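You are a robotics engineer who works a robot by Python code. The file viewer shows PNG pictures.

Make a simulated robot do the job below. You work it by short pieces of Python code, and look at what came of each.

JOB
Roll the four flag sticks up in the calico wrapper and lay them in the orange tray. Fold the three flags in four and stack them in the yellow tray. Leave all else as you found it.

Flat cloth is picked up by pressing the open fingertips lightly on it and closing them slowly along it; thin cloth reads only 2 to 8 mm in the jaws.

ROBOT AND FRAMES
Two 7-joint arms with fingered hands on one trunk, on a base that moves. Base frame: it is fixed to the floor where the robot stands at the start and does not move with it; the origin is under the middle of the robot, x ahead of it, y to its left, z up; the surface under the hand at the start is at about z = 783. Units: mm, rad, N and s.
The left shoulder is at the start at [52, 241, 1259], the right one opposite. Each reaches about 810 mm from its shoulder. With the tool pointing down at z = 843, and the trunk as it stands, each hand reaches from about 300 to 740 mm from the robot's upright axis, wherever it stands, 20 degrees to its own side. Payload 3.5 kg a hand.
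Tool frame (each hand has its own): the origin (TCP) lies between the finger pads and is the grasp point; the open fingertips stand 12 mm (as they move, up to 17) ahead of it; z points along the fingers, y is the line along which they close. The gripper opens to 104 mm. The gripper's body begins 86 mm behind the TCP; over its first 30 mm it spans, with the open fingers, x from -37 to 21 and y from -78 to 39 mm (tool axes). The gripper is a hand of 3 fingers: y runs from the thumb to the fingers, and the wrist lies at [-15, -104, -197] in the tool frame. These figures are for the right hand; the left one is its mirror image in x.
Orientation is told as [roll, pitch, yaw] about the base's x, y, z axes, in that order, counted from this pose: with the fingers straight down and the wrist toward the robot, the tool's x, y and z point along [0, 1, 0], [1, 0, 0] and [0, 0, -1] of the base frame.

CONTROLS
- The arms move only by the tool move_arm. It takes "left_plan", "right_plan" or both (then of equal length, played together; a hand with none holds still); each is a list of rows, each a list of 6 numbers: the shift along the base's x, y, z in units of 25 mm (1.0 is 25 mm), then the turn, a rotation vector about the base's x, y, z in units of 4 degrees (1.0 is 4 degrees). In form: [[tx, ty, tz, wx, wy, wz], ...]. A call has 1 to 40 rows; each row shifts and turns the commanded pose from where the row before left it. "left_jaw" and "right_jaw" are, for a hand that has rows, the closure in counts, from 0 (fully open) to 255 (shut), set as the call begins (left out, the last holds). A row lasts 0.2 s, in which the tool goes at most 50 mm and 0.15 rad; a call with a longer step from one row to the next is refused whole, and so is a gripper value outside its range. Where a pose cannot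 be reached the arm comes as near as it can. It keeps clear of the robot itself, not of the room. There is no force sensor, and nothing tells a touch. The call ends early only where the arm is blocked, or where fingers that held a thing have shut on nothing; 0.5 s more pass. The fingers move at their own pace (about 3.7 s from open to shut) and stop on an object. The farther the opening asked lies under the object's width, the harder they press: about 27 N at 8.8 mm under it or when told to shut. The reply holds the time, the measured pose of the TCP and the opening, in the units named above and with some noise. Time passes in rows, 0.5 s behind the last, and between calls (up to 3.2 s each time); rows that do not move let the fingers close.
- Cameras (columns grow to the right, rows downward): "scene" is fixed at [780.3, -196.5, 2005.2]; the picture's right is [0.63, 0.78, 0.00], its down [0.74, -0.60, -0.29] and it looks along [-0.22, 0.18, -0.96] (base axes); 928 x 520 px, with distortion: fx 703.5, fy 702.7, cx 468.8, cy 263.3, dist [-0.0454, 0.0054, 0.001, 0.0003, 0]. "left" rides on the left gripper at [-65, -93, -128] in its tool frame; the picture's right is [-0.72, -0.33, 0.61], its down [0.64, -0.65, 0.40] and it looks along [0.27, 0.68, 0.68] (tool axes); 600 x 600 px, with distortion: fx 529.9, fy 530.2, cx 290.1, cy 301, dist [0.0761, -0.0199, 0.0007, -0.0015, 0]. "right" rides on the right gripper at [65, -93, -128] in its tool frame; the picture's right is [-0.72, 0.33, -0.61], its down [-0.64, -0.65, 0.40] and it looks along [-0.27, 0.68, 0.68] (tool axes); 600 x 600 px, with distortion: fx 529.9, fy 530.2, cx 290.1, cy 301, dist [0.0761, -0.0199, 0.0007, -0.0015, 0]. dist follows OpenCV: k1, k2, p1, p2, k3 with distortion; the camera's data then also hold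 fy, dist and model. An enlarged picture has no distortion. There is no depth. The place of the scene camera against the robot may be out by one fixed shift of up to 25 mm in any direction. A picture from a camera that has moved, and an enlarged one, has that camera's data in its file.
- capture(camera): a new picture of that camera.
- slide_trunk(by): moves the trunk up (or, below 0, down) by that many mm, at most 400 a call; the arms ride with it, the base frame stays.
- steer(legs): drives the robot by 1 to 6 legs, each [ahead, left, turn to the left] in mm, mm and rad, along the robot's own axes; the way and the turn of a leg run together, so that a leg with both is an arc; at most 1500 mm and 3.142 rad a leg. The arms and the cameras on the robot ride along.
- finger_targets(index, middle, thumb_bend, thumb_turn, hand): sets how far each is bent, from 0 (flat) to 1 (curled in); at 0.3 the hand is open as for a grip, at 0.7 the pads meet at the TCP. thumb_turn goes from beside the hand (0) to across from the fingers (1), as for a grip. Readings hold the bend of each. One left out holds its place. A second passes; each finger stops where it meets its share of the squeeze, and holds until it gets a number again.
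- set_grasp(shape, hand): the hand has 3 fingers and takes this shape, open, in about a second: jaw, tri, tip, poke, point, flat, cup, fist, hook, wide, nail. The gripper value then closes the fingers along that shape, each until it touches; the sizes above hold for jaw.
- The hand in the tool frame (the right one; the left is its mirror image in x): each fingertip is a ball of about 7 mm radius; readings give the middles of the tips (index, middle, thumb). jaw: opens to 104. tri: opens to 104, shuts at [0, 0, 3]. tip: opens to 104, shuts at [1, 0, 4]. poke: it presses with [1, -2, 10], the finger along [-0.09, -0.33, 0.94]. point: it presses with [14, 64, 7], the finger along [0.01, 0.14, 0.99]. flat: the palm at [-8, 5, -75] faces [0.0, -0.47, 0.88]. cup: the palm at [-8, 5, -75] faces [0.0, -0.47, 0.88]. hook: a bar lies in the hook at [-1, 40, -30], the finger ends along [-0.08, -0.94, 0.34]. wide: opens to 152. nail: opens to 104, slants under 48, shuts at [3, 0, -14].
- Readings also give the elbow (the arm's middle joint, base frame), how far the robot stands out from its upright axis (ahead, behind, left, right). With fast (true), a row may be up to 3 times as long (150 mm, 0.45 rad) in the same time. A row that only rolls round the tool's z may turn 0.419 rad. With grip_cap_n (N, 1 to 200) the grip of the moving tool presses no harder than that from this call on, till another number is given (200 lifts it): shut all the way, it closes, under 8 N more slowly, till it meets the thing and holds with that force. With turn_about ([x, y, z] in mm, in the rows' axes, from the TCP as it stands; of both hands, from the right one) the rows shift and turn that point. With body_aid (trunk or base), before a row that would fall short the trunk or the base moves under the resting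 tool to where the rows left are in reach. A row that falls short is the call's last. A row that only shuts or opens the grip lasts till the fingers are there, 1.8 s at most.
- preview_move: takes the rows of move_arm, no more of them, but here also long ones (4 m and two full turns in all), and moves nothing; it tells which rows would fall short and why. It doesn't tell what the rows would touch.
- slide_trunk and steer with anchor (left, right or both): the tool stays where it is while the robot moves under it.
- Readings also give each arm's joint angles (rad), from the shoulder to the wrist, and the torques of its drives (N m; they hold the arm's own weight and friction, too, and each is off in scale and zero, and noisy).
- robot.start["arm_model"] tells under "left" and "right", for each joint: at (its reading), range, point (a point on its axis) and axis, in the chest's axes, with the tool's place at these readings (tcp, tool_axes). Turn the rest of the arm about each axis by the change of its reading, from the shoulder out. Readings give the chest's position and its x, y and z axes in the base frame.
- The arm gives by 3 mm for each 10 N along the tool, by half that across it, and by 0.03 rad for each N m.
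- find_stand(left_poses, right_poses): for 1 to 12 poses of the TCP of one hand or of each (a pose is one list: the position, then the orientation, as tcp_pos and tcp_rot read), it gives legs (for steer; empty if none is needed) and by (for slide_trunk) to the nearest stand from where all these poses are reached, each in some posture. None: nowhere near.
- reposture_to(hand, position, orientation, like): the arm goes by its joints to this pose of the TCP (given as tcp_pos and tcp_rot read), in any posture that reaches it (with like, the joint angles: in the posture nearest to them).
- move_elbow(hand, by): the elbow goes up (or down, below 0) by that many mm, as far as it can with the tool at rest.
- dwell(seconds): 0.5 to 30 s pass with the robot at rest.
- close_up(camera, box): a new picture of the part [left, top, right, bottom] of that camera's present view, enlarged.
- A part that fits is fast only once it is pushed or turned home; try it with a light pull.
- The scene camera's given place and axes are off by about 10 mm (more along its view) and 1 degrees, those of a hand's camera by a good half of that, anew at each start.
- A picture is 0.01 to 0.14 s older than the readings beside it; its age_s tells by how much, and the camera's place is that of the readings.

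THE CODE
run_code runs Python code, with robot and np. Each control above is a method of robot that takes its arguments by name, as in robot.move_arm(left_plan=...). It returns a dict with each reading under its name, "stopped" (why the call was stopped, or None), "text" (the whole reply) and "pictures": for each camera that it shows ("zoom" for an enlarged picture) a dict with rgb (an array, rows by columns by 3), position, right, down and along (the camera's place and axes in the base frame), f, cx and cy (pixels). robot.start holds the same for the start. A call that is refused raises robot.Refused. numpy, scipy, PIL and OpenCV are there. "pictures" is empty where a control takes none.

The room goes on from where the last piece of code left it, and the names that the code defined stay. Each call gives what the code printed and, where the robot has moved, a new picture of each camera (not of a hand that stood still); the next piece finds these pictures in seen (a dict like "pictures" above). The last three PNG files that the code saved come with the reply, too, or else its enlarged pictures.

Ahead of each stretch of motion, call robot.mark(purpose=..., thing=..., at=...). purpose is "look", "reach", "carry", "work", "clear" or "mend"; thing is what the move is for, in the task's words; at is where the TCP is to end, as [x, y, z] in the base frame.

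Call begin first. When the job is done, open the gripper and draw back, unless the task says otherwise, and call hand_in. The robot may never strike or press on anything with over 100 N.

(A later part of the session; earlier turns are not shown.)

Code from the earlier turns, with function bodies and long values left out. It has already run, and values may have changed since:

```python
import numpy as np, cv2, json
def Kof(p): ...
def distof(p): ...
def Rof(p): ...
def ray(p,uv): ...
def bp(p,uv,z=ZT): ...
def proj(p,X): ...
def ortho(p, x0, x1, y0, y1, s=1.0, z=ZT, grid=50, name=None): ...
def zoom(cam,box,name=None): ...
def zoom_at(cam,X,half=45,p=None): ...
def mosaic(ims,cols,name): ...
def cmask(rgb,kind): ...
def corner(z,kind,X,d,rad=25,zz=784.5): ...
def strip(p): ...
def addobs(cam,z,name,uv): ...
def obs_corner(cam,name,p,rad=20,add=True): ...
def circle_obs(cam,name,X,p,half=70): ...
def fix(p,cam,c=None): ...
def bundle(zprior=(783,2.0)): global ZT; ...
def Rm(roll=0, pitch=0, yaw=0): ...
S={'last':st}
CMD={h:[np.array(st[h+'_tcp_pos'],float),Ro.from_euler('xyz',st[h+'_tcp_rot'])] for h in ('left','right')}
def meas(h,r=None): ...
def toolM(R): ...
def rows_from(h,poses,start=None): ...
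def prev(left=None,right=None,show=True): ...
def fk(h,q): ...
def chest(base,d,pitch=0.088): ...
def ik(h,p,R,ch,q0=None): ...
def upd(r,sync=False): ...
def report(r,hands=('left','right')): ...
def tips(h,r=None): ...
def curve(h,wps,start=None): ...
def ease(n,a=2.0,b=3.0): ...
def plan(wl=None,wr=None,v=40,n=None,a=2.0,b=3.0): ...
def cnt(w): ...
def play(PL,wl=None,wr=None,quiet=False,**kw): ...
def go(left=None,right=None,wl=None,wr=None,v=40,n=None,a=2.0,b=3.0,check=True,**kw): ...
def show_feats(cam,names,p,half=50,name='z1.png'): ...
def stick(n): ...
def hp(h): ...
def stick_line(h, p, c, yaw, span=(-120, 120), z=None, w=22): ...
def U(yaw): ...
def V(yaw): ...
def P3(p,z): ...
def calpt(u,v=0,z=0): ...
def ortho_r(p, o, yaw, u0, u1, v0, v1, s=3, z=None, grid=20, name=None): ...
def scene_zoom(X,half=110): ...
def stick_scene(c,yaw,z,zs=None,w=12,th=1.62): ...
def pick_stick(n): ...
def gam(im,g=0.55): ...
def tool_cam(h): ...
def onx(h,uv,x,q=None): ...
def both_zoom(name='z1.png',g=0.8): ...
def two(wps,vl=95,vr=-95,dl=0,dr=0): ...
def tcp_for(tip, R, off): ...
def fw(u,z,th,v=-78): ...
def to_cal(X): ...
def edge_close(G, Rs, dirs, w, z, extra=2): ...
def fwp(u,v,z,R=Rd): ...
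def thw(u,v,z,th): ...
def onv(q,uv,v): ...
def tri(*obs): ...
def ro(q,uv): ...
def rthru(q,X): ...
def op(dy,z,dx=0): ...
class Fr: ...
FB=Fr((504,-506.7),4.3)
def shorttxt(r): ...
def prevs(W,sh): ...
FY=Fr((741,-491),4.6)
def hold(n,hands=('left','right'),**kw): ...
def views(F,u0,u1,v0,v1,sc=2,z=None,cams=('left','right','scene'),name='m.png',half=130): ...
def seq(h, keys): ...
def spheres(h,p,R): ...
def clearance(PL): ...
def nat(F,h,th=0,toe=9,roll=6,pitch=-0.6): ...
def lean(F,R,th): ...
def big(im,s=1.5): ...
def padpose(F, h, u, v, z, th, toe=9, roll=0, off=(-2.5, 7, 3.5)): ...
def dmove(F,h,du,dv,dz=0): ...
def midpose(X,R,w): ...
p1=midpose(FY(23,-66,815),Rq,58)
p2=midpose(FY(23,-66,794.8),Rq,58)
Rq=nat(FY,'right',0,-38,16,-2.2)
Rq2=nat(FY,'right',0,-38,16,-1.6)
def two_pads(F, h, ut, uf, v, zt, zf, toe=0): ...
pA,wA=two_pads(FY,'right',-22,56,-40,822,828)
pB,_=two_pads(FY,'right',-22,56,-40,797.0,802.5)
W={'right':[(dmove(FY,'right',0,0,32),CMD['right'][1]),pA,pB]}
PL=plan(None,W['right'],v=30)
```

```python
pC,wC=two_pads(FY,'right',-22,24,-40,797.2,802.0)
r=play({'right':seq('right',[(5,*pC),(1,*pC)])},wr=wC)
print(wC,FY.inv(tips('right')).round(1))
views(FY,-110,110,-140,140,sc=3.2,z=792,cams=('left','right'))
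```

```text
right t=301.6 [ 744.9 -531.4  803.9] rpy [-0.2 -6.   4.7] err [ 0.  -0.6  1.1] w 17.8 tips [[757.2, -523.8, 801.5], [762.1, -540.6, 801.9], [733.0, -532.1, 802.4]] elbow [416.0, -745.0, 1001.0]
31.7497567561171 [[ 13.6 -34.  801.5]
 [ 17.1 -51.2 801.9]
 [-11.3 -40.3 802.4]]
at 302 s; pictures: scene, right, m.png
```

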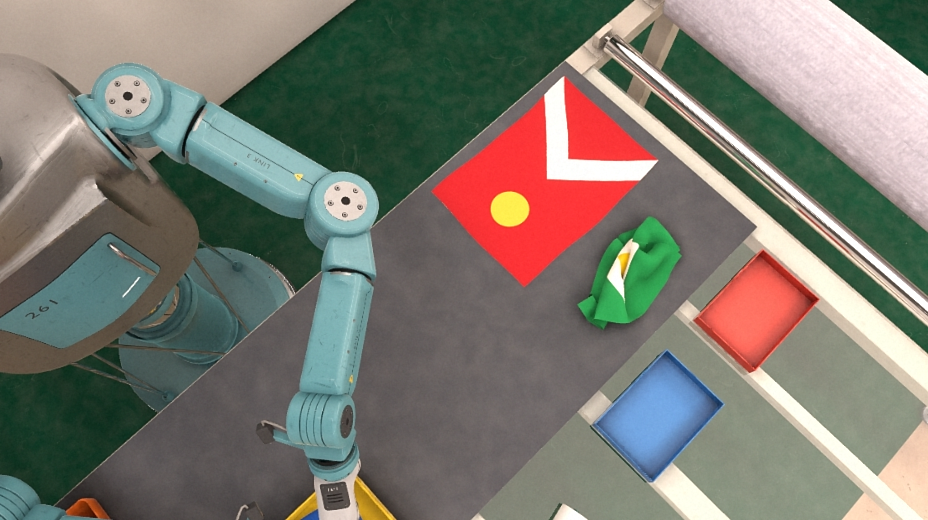

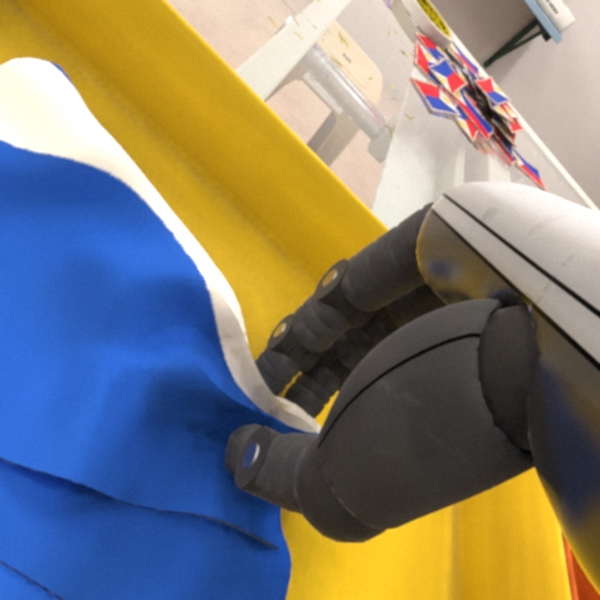

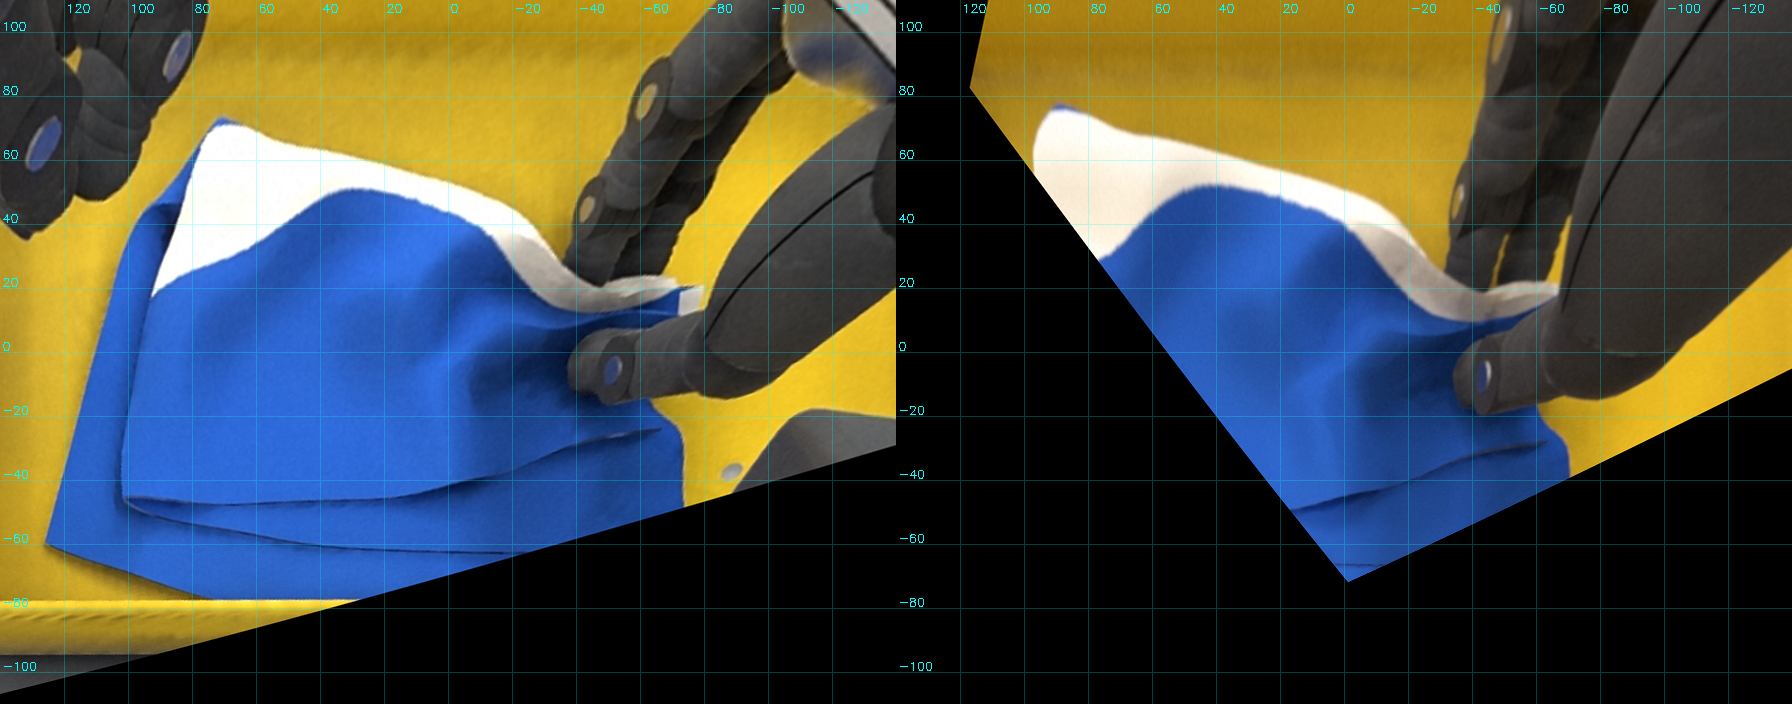

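```python
pD,wD=two_pads(FY,'right',-32,50,-40,796.6,806)
r=play({'right':seq('right',[(8,*pD),(1,*pD)])},wr=wD,grip_cap_n=5)
print(wD,FY.inv(tips('right')).round(1))
views(FY,-110,110,-140,140,sc=3.2,z=792,cams=('left','right'))
```

```text
right t=304.0 [ 751.7 -530.8  806. ] rpy [-0.1 -6.3  4.7] err [-1.1 -0.6  1.5] w 68.2 tips [[792.9, -521.5, 806.9], [793.8, -538.1, 807.1], [711.9, -534.3, 798.0]] elbow [418.0, -740.0, 1004.0]
68.0370219961927 [[ 49.3 -34.6 806.9]
 [ 48.8 -51.2 807.1]
 [-32.5 -40.8 798. ]]
at 304 s; pictures: scene, right, m.png
```

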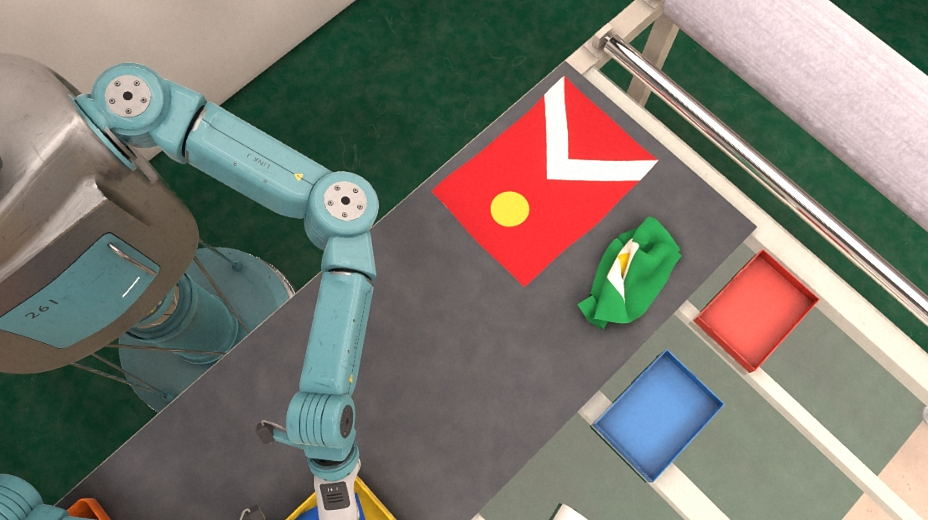

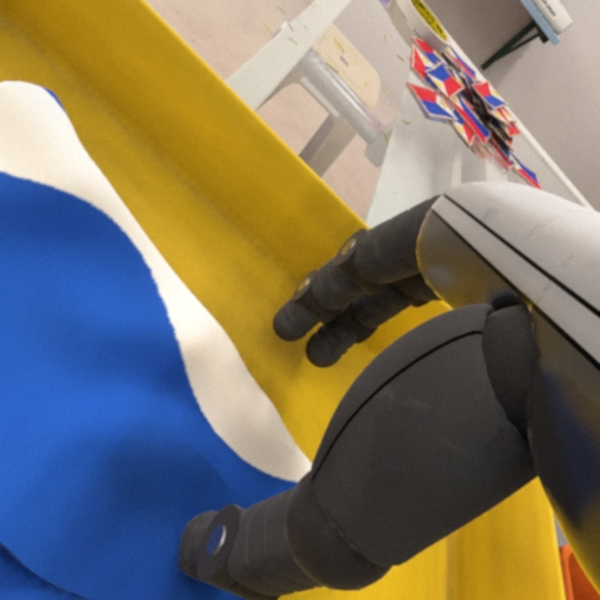

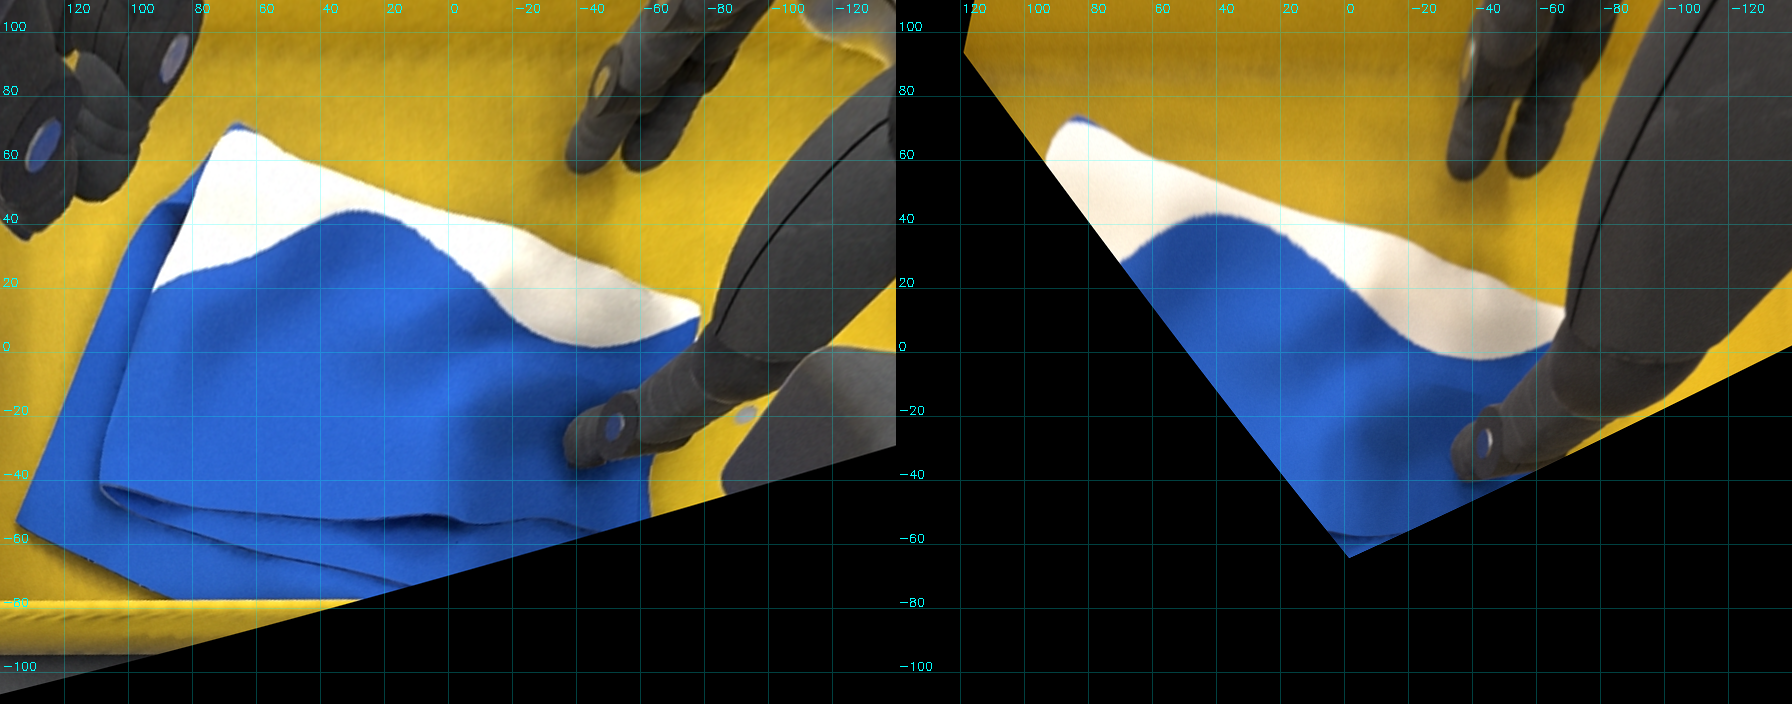

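```python
FP=Fr(tuple(FY(24,12,0)[:2]),FY.y-16)
def two_pads2(F,h,ut,uf,v,zt,zf,toe=12,roll=8):
    span=np.hypot(uf-ut,zf-zt); pit=-np.degrees(np.arcsin((zf-zt+11*np.sin(np.radians(roll)))/span))
    R=nat(F,h,0,toe,roll,pit); w=span-14.5
    return (tcp_for(F(ut,v,zt),R,(0,-span/2,3.2)),R),w
VP={'left':62,'right':-62}
robot.mark(purpose='mend',thing='blue flag, back to the mat to square it',at=FP(-4,-60,802).tolist())
W={}
for h in VP:
    a_,w_=two_pads2(FP,h,-31,26,VP[h]*1.05,832,830); b_,_=two_pads2(FP,h,-31,26,VP[h]*1.05,812,810)
    W[h]=[a_,b_]
W['right']=[(dmove(FY,'right',0,0,30),CMD['right'][1])]+W['right']
PL=plan(W['left'],W['right'],v=30); print(clearance(PL),w_)
r=go(right=W['right'][:1],n=2,quiet=True)
r=go(W['left'],W['right'][1:],v=30,wl=w_,wr=w_)
print(FP.inv(tips('left')).round(1),FP.inv(tips('right')).round(1))
views(FP,-130,80,-140,140,sc=3.2,z=796,cams=('left','right'))
```

```text
[76, 78, 56, 38, 25, 22, 22, 22] 42.5350769263968
left hand would fall short: row 6, 7 (row 6: the arm is stretched; short by 7.0 mm and 0.0 rad; the last pose is in reach with the trunk moved by -100.0 mm; with body_aid the robot looks for a place from which the rows are in reach)
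left fingertips at the last pose, as now bent (base frame): [[776.0, -427.0, 812.0], [778.0, -410.0, 810.0], [769.0, -417.0, 812.0]]
right fingertips at the last pose, as now bent (base frame): [[790.0, -529.0, 812.0], [790.0, -546.0, 810.0], [707.0, -536.0, 813.0]]
Traceback (most recent call last):
  File "code115", line 16, in <module>
    r=go(W['left'],W['right'][1:],v=30,wl=w_,wr=w_)
  File "code9", line 63, in go
    if any('short' in k for k in r): print(r['text']); raise RuntimeError('preview short')
                                                       ^^^^^^^^^^^^^^^^^^^^^^^^^^^^^^^^^^^
RuntimeError: preview short
at 305 s; pictures: scene, right
```

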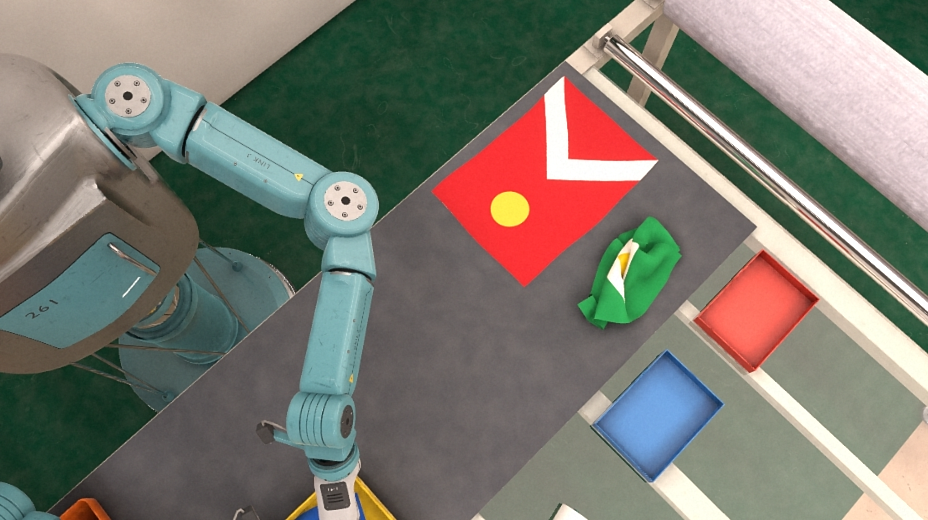

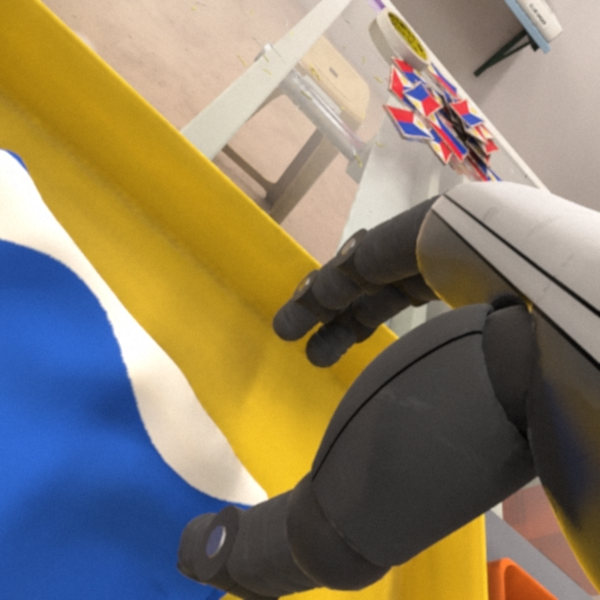

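```python
r=robot.slide_trunk(by=-35,anchor='both'); upd(r,True); report(r); print(r['chest position'])
r=go(W['left'],W['right'][1:],v=30,wl=w_,wr=w_)
print(FP.inv(tips('left')).round(1),FP.inv(tips('right')).round(1))
views(FP,-130,80,-140,140,sc=3.2,z=796,cams=('left','right'))
```

```text
left t=306.2 [ 691.1 -369.7  905.9] rpy [ -0.   -0.4 -30.3] err [0. 0. 0.] w 0.0 tips [[694.4, -378.0, 902.1], [698.8, -361.3, 901.8], [687.5, -367.6, 902.3]] elbow [405.0, -112.0, 1068.0]
right t=306.2 [ 753.  -530.5  835.4] rpy [-0.1 -6.6  4.6] err [0. 0. 0.] w 68.8 tips [[794.2, -521.3, 836.5], [795.1, -537.9, 836.7], [711.7, -533.7, 827.0]] elbow [439.0, -759.0, 986.0]
[141.6, -491.9, 1141.2]
left t=308.1 [ 772.5 -418.1  814.5] rpy [ -7.9   0.4 -23.5] err [-0.3 -0.  -0.4] w 41.2 tips [[796.4, -435.3, 811.7], [802.5, -419.9, 807.9], [746.3, -406.8, 811.8]] elbow [434.0, -245.0, 1046.0]
right t=308.1 [ 749.  -535.4  814.5] rpy [8.1 0.6 0.8] err [-0.3 -0.5 -0.4] w 42.4 tips [[777.5, -528.2, 811.2], [777.4, -545.1, 808.2], [720.1, -535.6, 811.5]] elbow [435.0, -760.0, 980.0]
[[ 23.5  47.4 811.7]
 [ 26.5  63.7 807.9]
 [-31.2  65.4 811.8]] [[ 23.3 -47.4 811.2]
 [ 26.6 -64.  808.2]
 [-31.5 -66.  811.5]]
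at 308 s; pictures: scene, right, left, m.png
```

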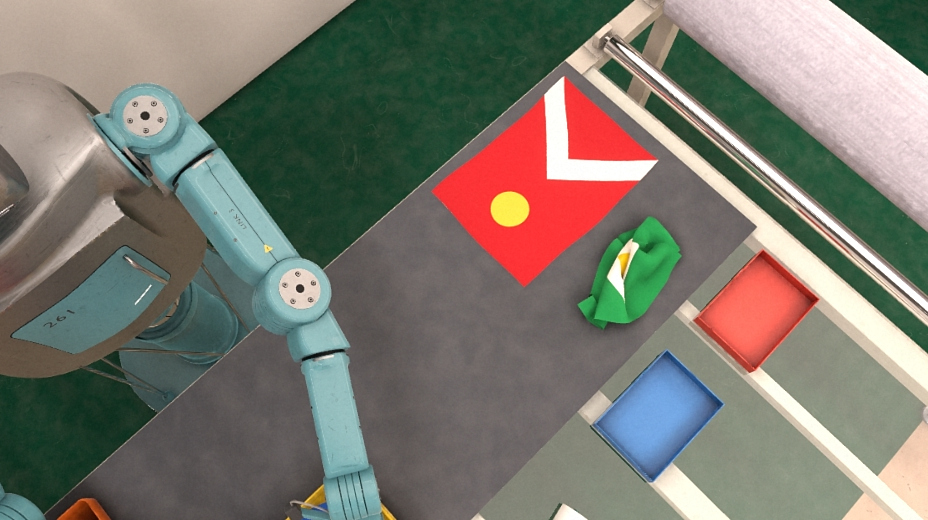

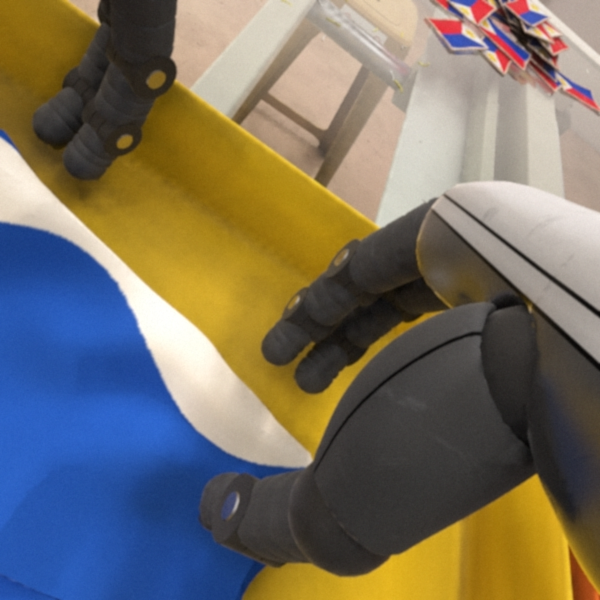

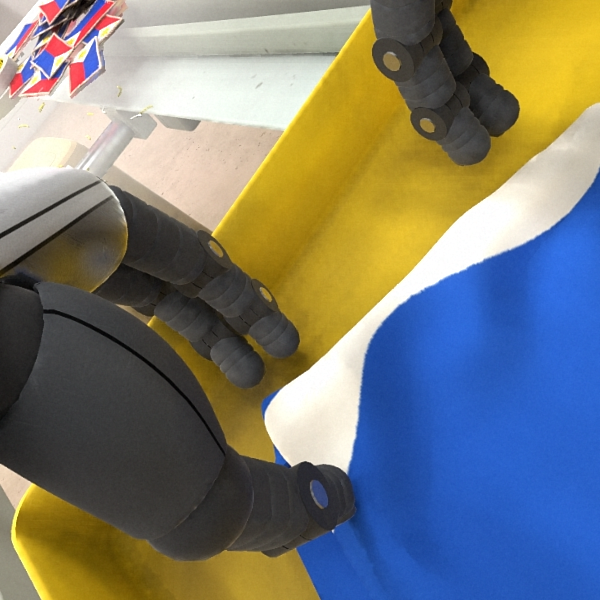

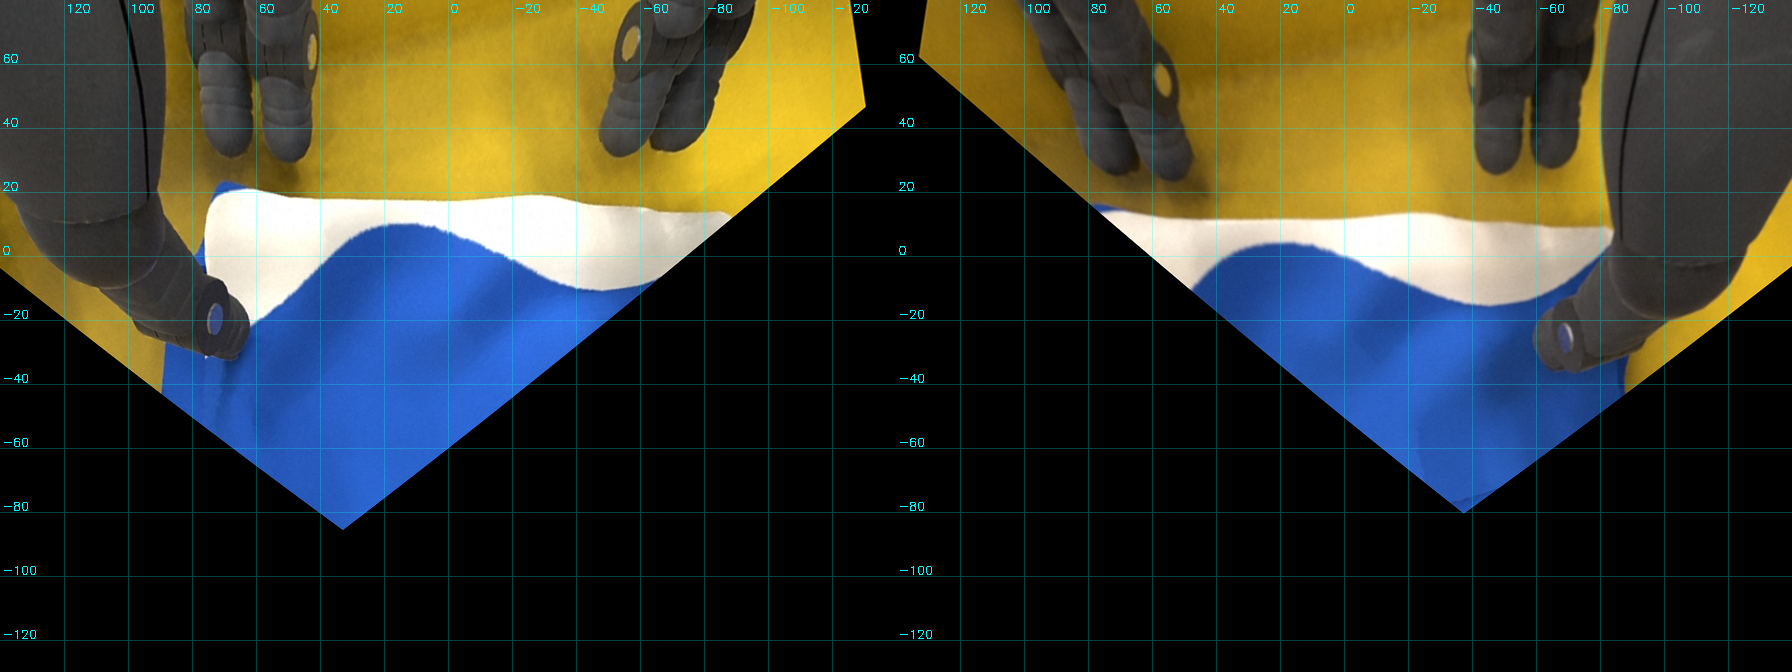

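```python
r=go(left=[(dmove(FP,'left',0,-6,-12.6),CMD['left'][1])],right=[(dmove(FP,'right',-1,0,-12.6),CMD['right'][1])],n=3)
print(FP.inv(tips('left')).round(1),FP.inv(tips('right')).round(1))
def anvil_close(hands,w,side=-1,dz=0,extra=3,**kw):
    # close while the thumb (side=-1) or the fingers (+1) stay put
    n=max(2,int(round(w/28/0.2))); PL={}
    for h in hands:
        p,R=CMD[h]; d=toolM(R)[:,1]*[1,1,0]; d/=np.linalg.norm(d); q=p+side*d*(w/2-3)+[0,0,dz]
        PL[h]=seq(h,[(n,q,R),(extra,q,R)])
    return play(PL,wl=0,wr=0,**kw)
r=anvil_close(('left','right'),42,dz=0.5,grip_cap_n=12)
print(r['left_fingertips'],r['right_fingertips'])
```

```text
left t=309.0 [ 771.3 -424.1  802.5] rpy [ -7.8   0.3 -23.5] err [-0.3 -0.1  0.2] w 41.2 tips [[795.2, -441.3, 799.8], [801.3, -425.9, 796.0], [745.1, -412.8, 799.7]] elbow [432.0, -255.0, 1042.0]
right t=309.0 [ 747.4 -535.5  801.9] rpy [8.1 0.6 0.8] err [-0.9 -0.7 -0.4] w 42.4 tips [[775.9, -528.3, 798.6], [775.8, -545.2, 795.6], [718.5, -535.7, 798.9]] elbow [431.9, -759.0, 975.0]
[[ 23.6  41.3 799.8]
 [ 26.5  57.6 796. ]
 [-31.2  59.3 799.7]] [[ 21.8 -47.8 798.6]
 [ 25.  -64.4 795.6]
 [-33.  -66.5 798.9]]
left t=311.6 [ 754.3 -417.3  803.7] rpy [ -7.8   0.4 -23.5] err [-0.8 -0.5  0.9] w 0.0 tips [[755.2, -425.8, 798.7], [763.5, -410.5, 796.9], [745.0, -414.1, 800.2]] elbow [426.0, -218.0, 1030.0]
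right t=311.6 [ 729.9 -534.7  803.3] rpy [8.1 0.6 0.8] err [-0.4  0.2  0.5] w 0.0 tips [[733.7, -530.3, 801.0], [733.6, -545.0, 798.5], [717.9, -534.4, 799.2]] elbow [425.0, -769.0, 967.0]
[[-6.7, 4.3, 5.9], [10.7, 5.8, 5.4], [-0.3, -9.8, 3.6]] [[4.0, 3.9, 2.9], [-10.9, 3.6, 3.3], [-0.1, -12.0, 4.2]]
at 312 s; pictures: scene, right, left
```

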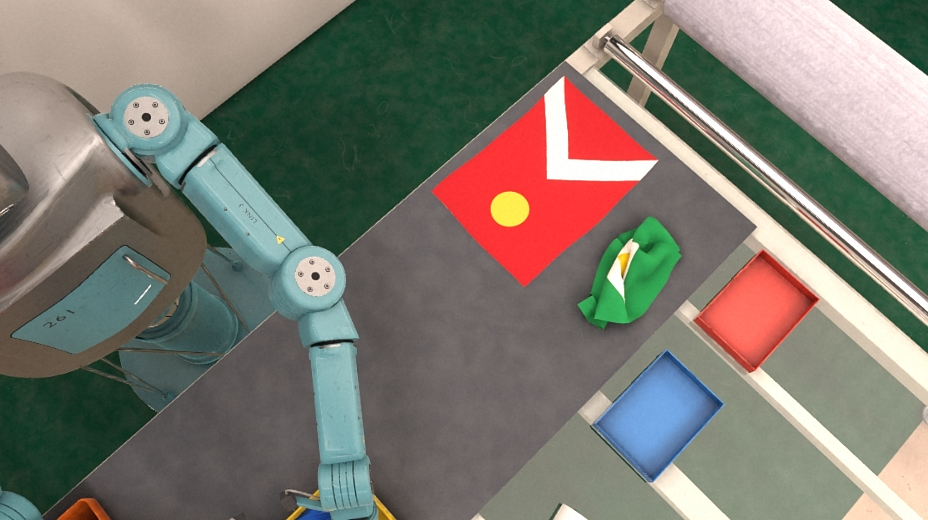

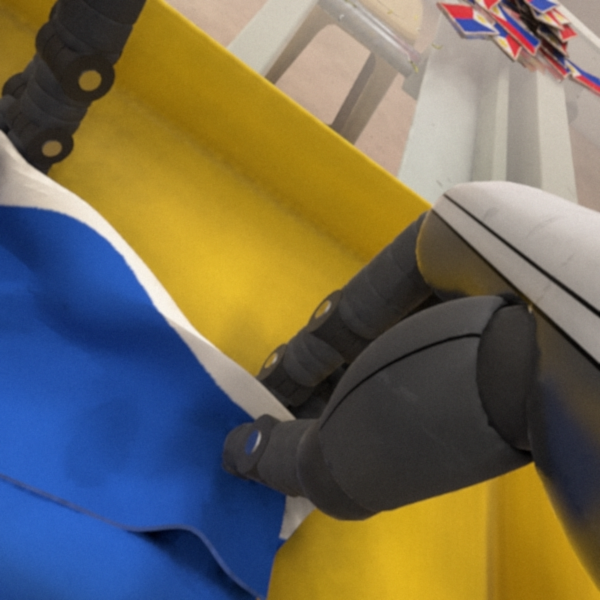

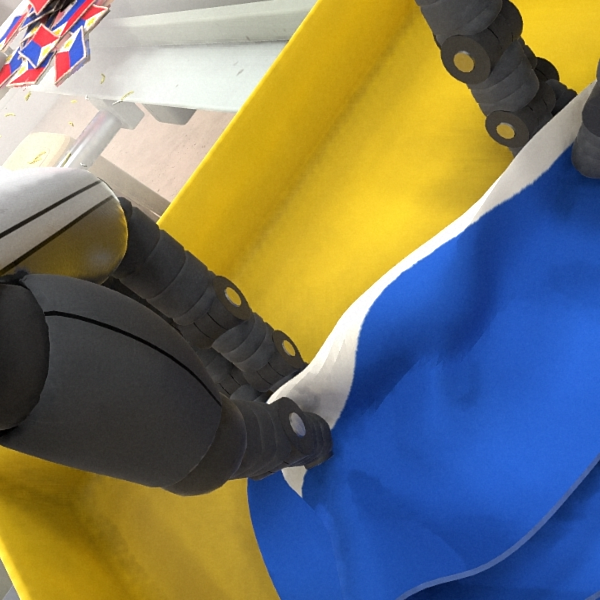

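```python
RG={h:Rm(0,0,16)*CMD[h][1] for h in CMD}
sp=np.linalg.norm(CMD['left'][0]-CMD['right'][0]); print(sp)
VV={'left':sp/2,'right':-sp/2}
W={h:[(dmove(FY,h,8,0,25),CMD[h][1]),(FY(15,VV[h]+8,875),RG[h])] for h in VV}
r=go(W['left'],W['right'],v=20)
```

```text
120.69151172938692
left t=313.7 [ 750.3 -421.9  874.7] rpy [-7.8  0.1 -7.7] err [-0.2 -0.2 -0.3] w 0.0 tips [[753.6, -429.8, 869.8], [757.3, -412.6, 868.3], [740.5, -421.4, 871.2]] elbow [433.0, -194.0, 1059.0]
right t=313.7 [ 760.3 -541.9  875.4] rpy [ 8.1  0.5 16.6] err [0.2 0.1 0.4] w 0.0 tips [[762.8, -536.6, 873.1], [766.7, -550.8, 870.6], [748.6, -544.9, 871.3]] elbow [451.0, -771.0, 1011.0]
at 314 s; pictures: scene, right, left
```

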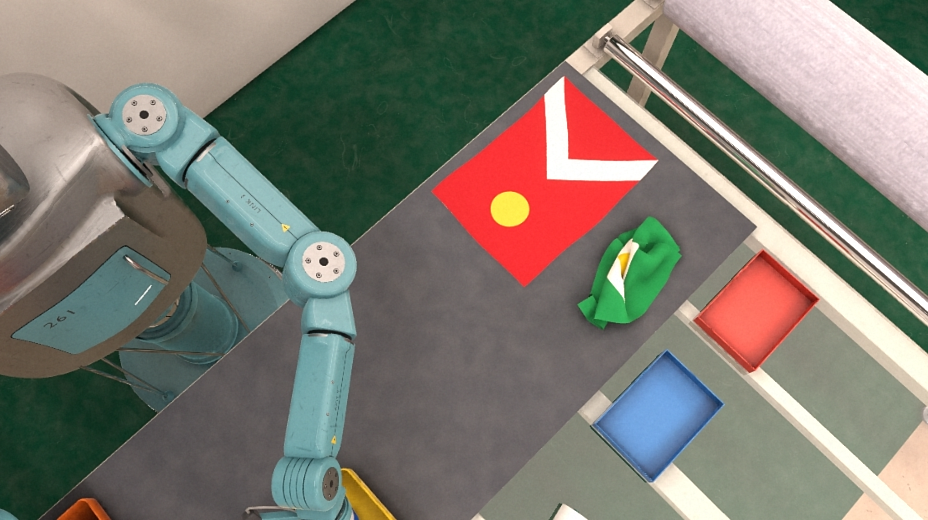

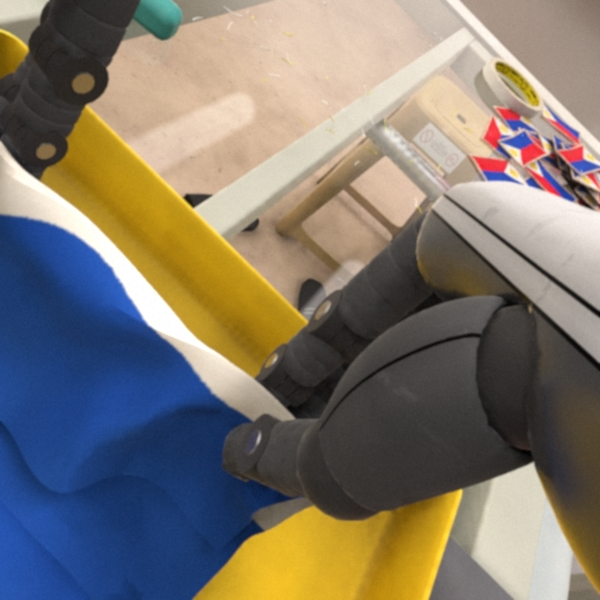

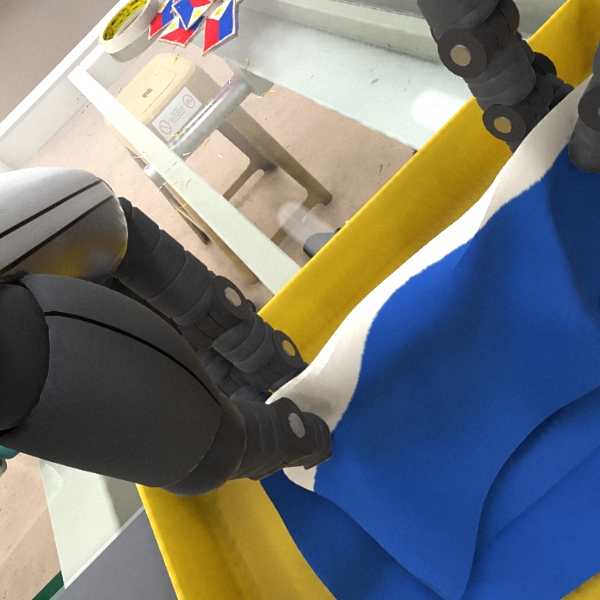

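```python
v0=60
W={h:[(FY(-10,VV[h]+12,955),RG[h]),(FB(60,VV[h]+45,960),RG[h]),(FB(-70,VV[h]+v0,925),RG[h]),(FB(-92,VV[h]+v0,897),RG[h]),(FB(-45,VV[h]+v0,860),RG[h]),(FB(35,VV[h]+v0,803),lean(FB,RG[h],-12))] for h in VV}
r=go(W['left'],W['right'],v=28)
views(FB,-140,120,-80,200,sc=3,z=788)
```

```text
left hand would fall short: row 14, 15, 16 (row 14: joint 4 at its end (1 is at the shoulder); short by 3.0 mm and 0.0 rad; another posture of the arm reaches the last pose; with body_aid the robot looks for a place from which the rows are in reach)
right hand would fall short: row 15, 16 (row 15: joint 4 at its end (1 is at the shoulder); short by 5.0 mm and 0.0 rad; another posture of the arm reaches the last pose; with body_aid the robot looks for a place from which the rows are in reach)
left fingertips at the last pose, as now bent (base frame): [[533.0, -392.0, 798.0], [534.0, -375.0, 795.0], [519.0, -384.0, 801.0]]
right fingertips at the last pose, as now bent (base frame): [[540.0, -499.0, 799.0], [543.0, -514.0, 797.0], [526.0, -508.0, 802.0]]
Traceback (most recent call last):
  File "code119", line 4, in <module>
    r=go(W['left'],W['right'],v=28)
  File "code9", line 63, in go
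    if any('short' in k for k in r): print(r['text']); raise RuntimeError('preview short')
                                                       ^^^^^^^^^^^^^^^^^^^^^^^^^^^^^^^^^^^
RuntimeError: preview short
at 314 s; pictures: scene
```

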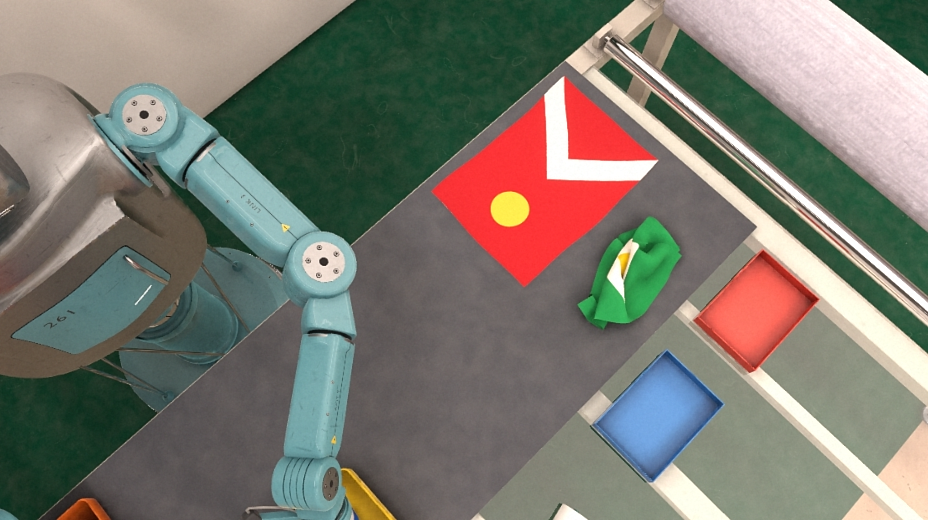

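```python
W={h:[(FY(-10,VV[h]+12,955),RG[h]),(FB(70,VV[h]+45,960),lean(FB,RG[h],-4)),(FB(-50,VV[h]+v0,928),lean(FB,RG[h],-10)),(FB(-72,VV[h]+v0,897),lean(FB,RG[h],-12)),(FB(-28,VV[h]+v0,860),lean(FB,RG[h],-14)),(FB(48,VV[h]+v0,803),lean(FB,RG[h],-18))] for h in VV}
r=go(W['left'],W['right'],v=28)
views(FB,-140,120,-80,200,sc=3,z=788)
```

```text
left t=318.7 [ 542.8 -383.4  802.8] rpy [-11.7  17.9  -8.3] err [-0.  -0.3 -0.2] w 0.0 tips [[544.4, -391.5, 797.3], [547.4, -374.3, 794.3], [532.4, -382.9, 802.5]] elbow [367.0, -83.0, 1017.0]
right t=318.7 [ 551.5 -503.4  802.6] rpy [11.9 18.1 17.4] err [-0.4  0.  -0.4] w 0.0 tips [[553.1, -498.2, 799.5], [556.1, -512.4, 796.3], [539.2, -506.5, 802.4]] elbow [425.0, -827.0, 991.0]
at 319 s; pictures: scene, right, left, m.png
```

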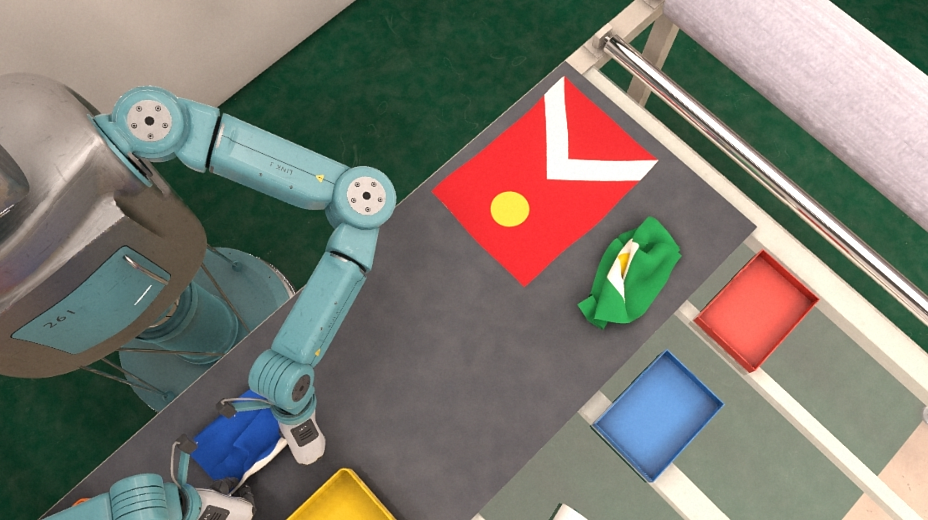

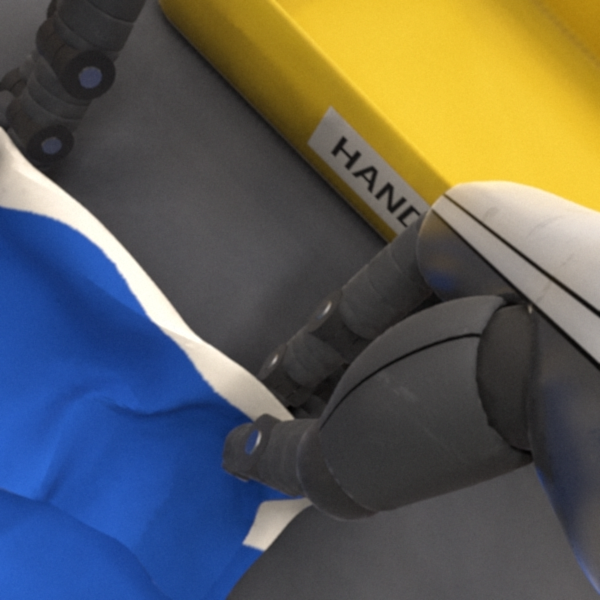

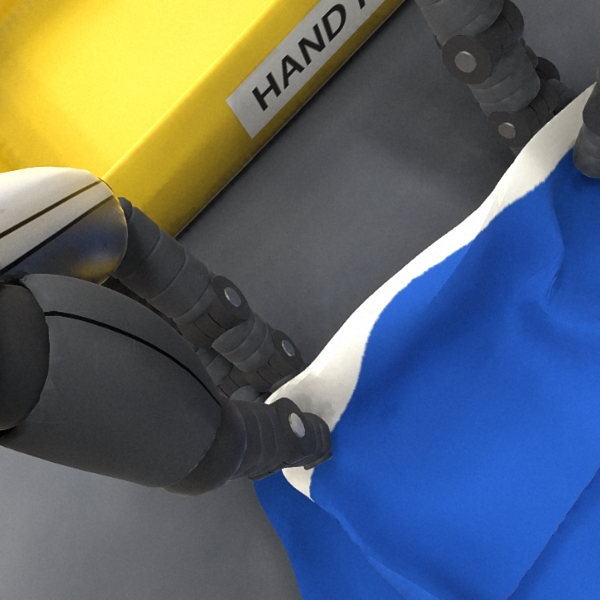

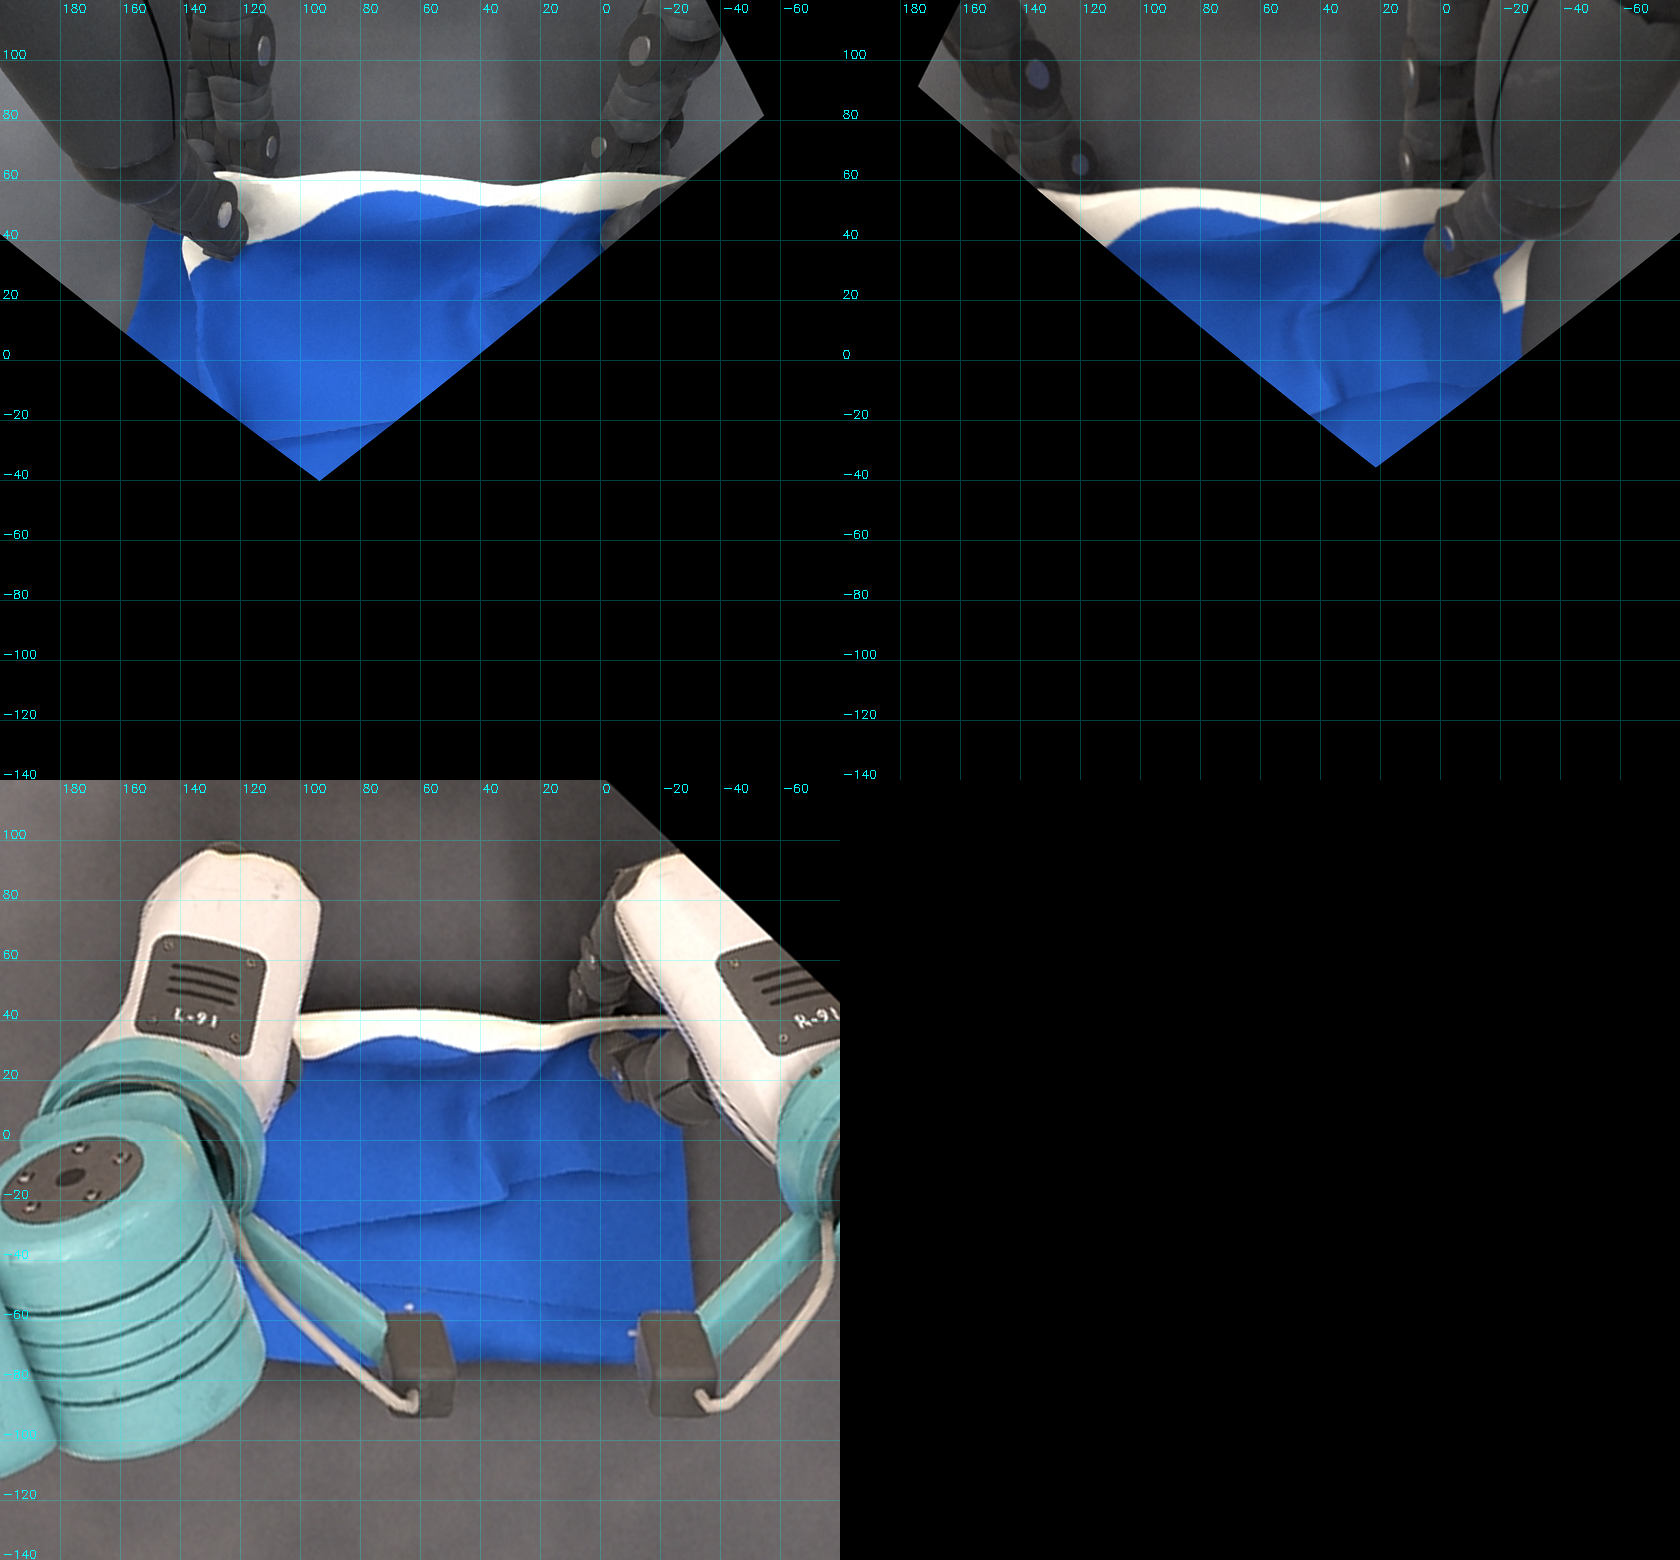

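```python
print(S['last']['clock'], FB.inv(CMD['left'][0]).round(1), FB.inv(CMD['right'][0]).round(1))
PL={h:seq(h,[(2,FB(50,VV[h]+v0,803),lean(FB,RG[h],-12)),(2,FB(58,VV[h]+v0,805),lean(FB,RG[h],0)),(4,FB(88,VV[h]+v0,809),lean(FB,RG[h],16)),(2,FB(86,VV[h]+v0,845),lean(FB,RG[h],14))]) for h in VV}
print(shorttxt(prev(PL['left'],PL['right'],show=False)),clearance(PL))
r=play(PL,wl=20,wr=20,quiet=True)
r=go(left=[(FB(-10,150,850),nat(FB,'left',0,20,8))],right=[(FB(-10,-25,850),nat(FB,'right',0,20,8))],v=40,wl=60,wr=60)
views(FB,-120,120,-80,200,sc=3,z=788)
```

```text
318.7 [ 48.  120.3 803. ] [ 4.80e+01 -3.00e-01  8.03e+02]
OK [24, 24, 24, 24, 24, 24, 24, 24, 24, 24]
left t=322.5 [ 482.9 -357.7  850.1] rpy [ -8.   -1.  -15.8] err [0.1 0.2 0.1] w 58.4 tips [[516.9, -373.7, 848.3], [521.6, -357.9, 845.4], [446.1, -348.7, 846.6]] elbow [311.0, -19.0, 1032.0]
right t=322.5 [ 495.7 -532.4  849.9] rpy [ 8.  -0.8 24.4] err [-0.2 -0.  -0.1] w 58.8 tips [[526.8, -511.4, 847.4], [533.3, -526.9, 845.4], [460.6, -547.1, 845.9]] elbow [395.0, -891.0, 999.0]
at 323 s; pictures: scene, right, left, m.png
```

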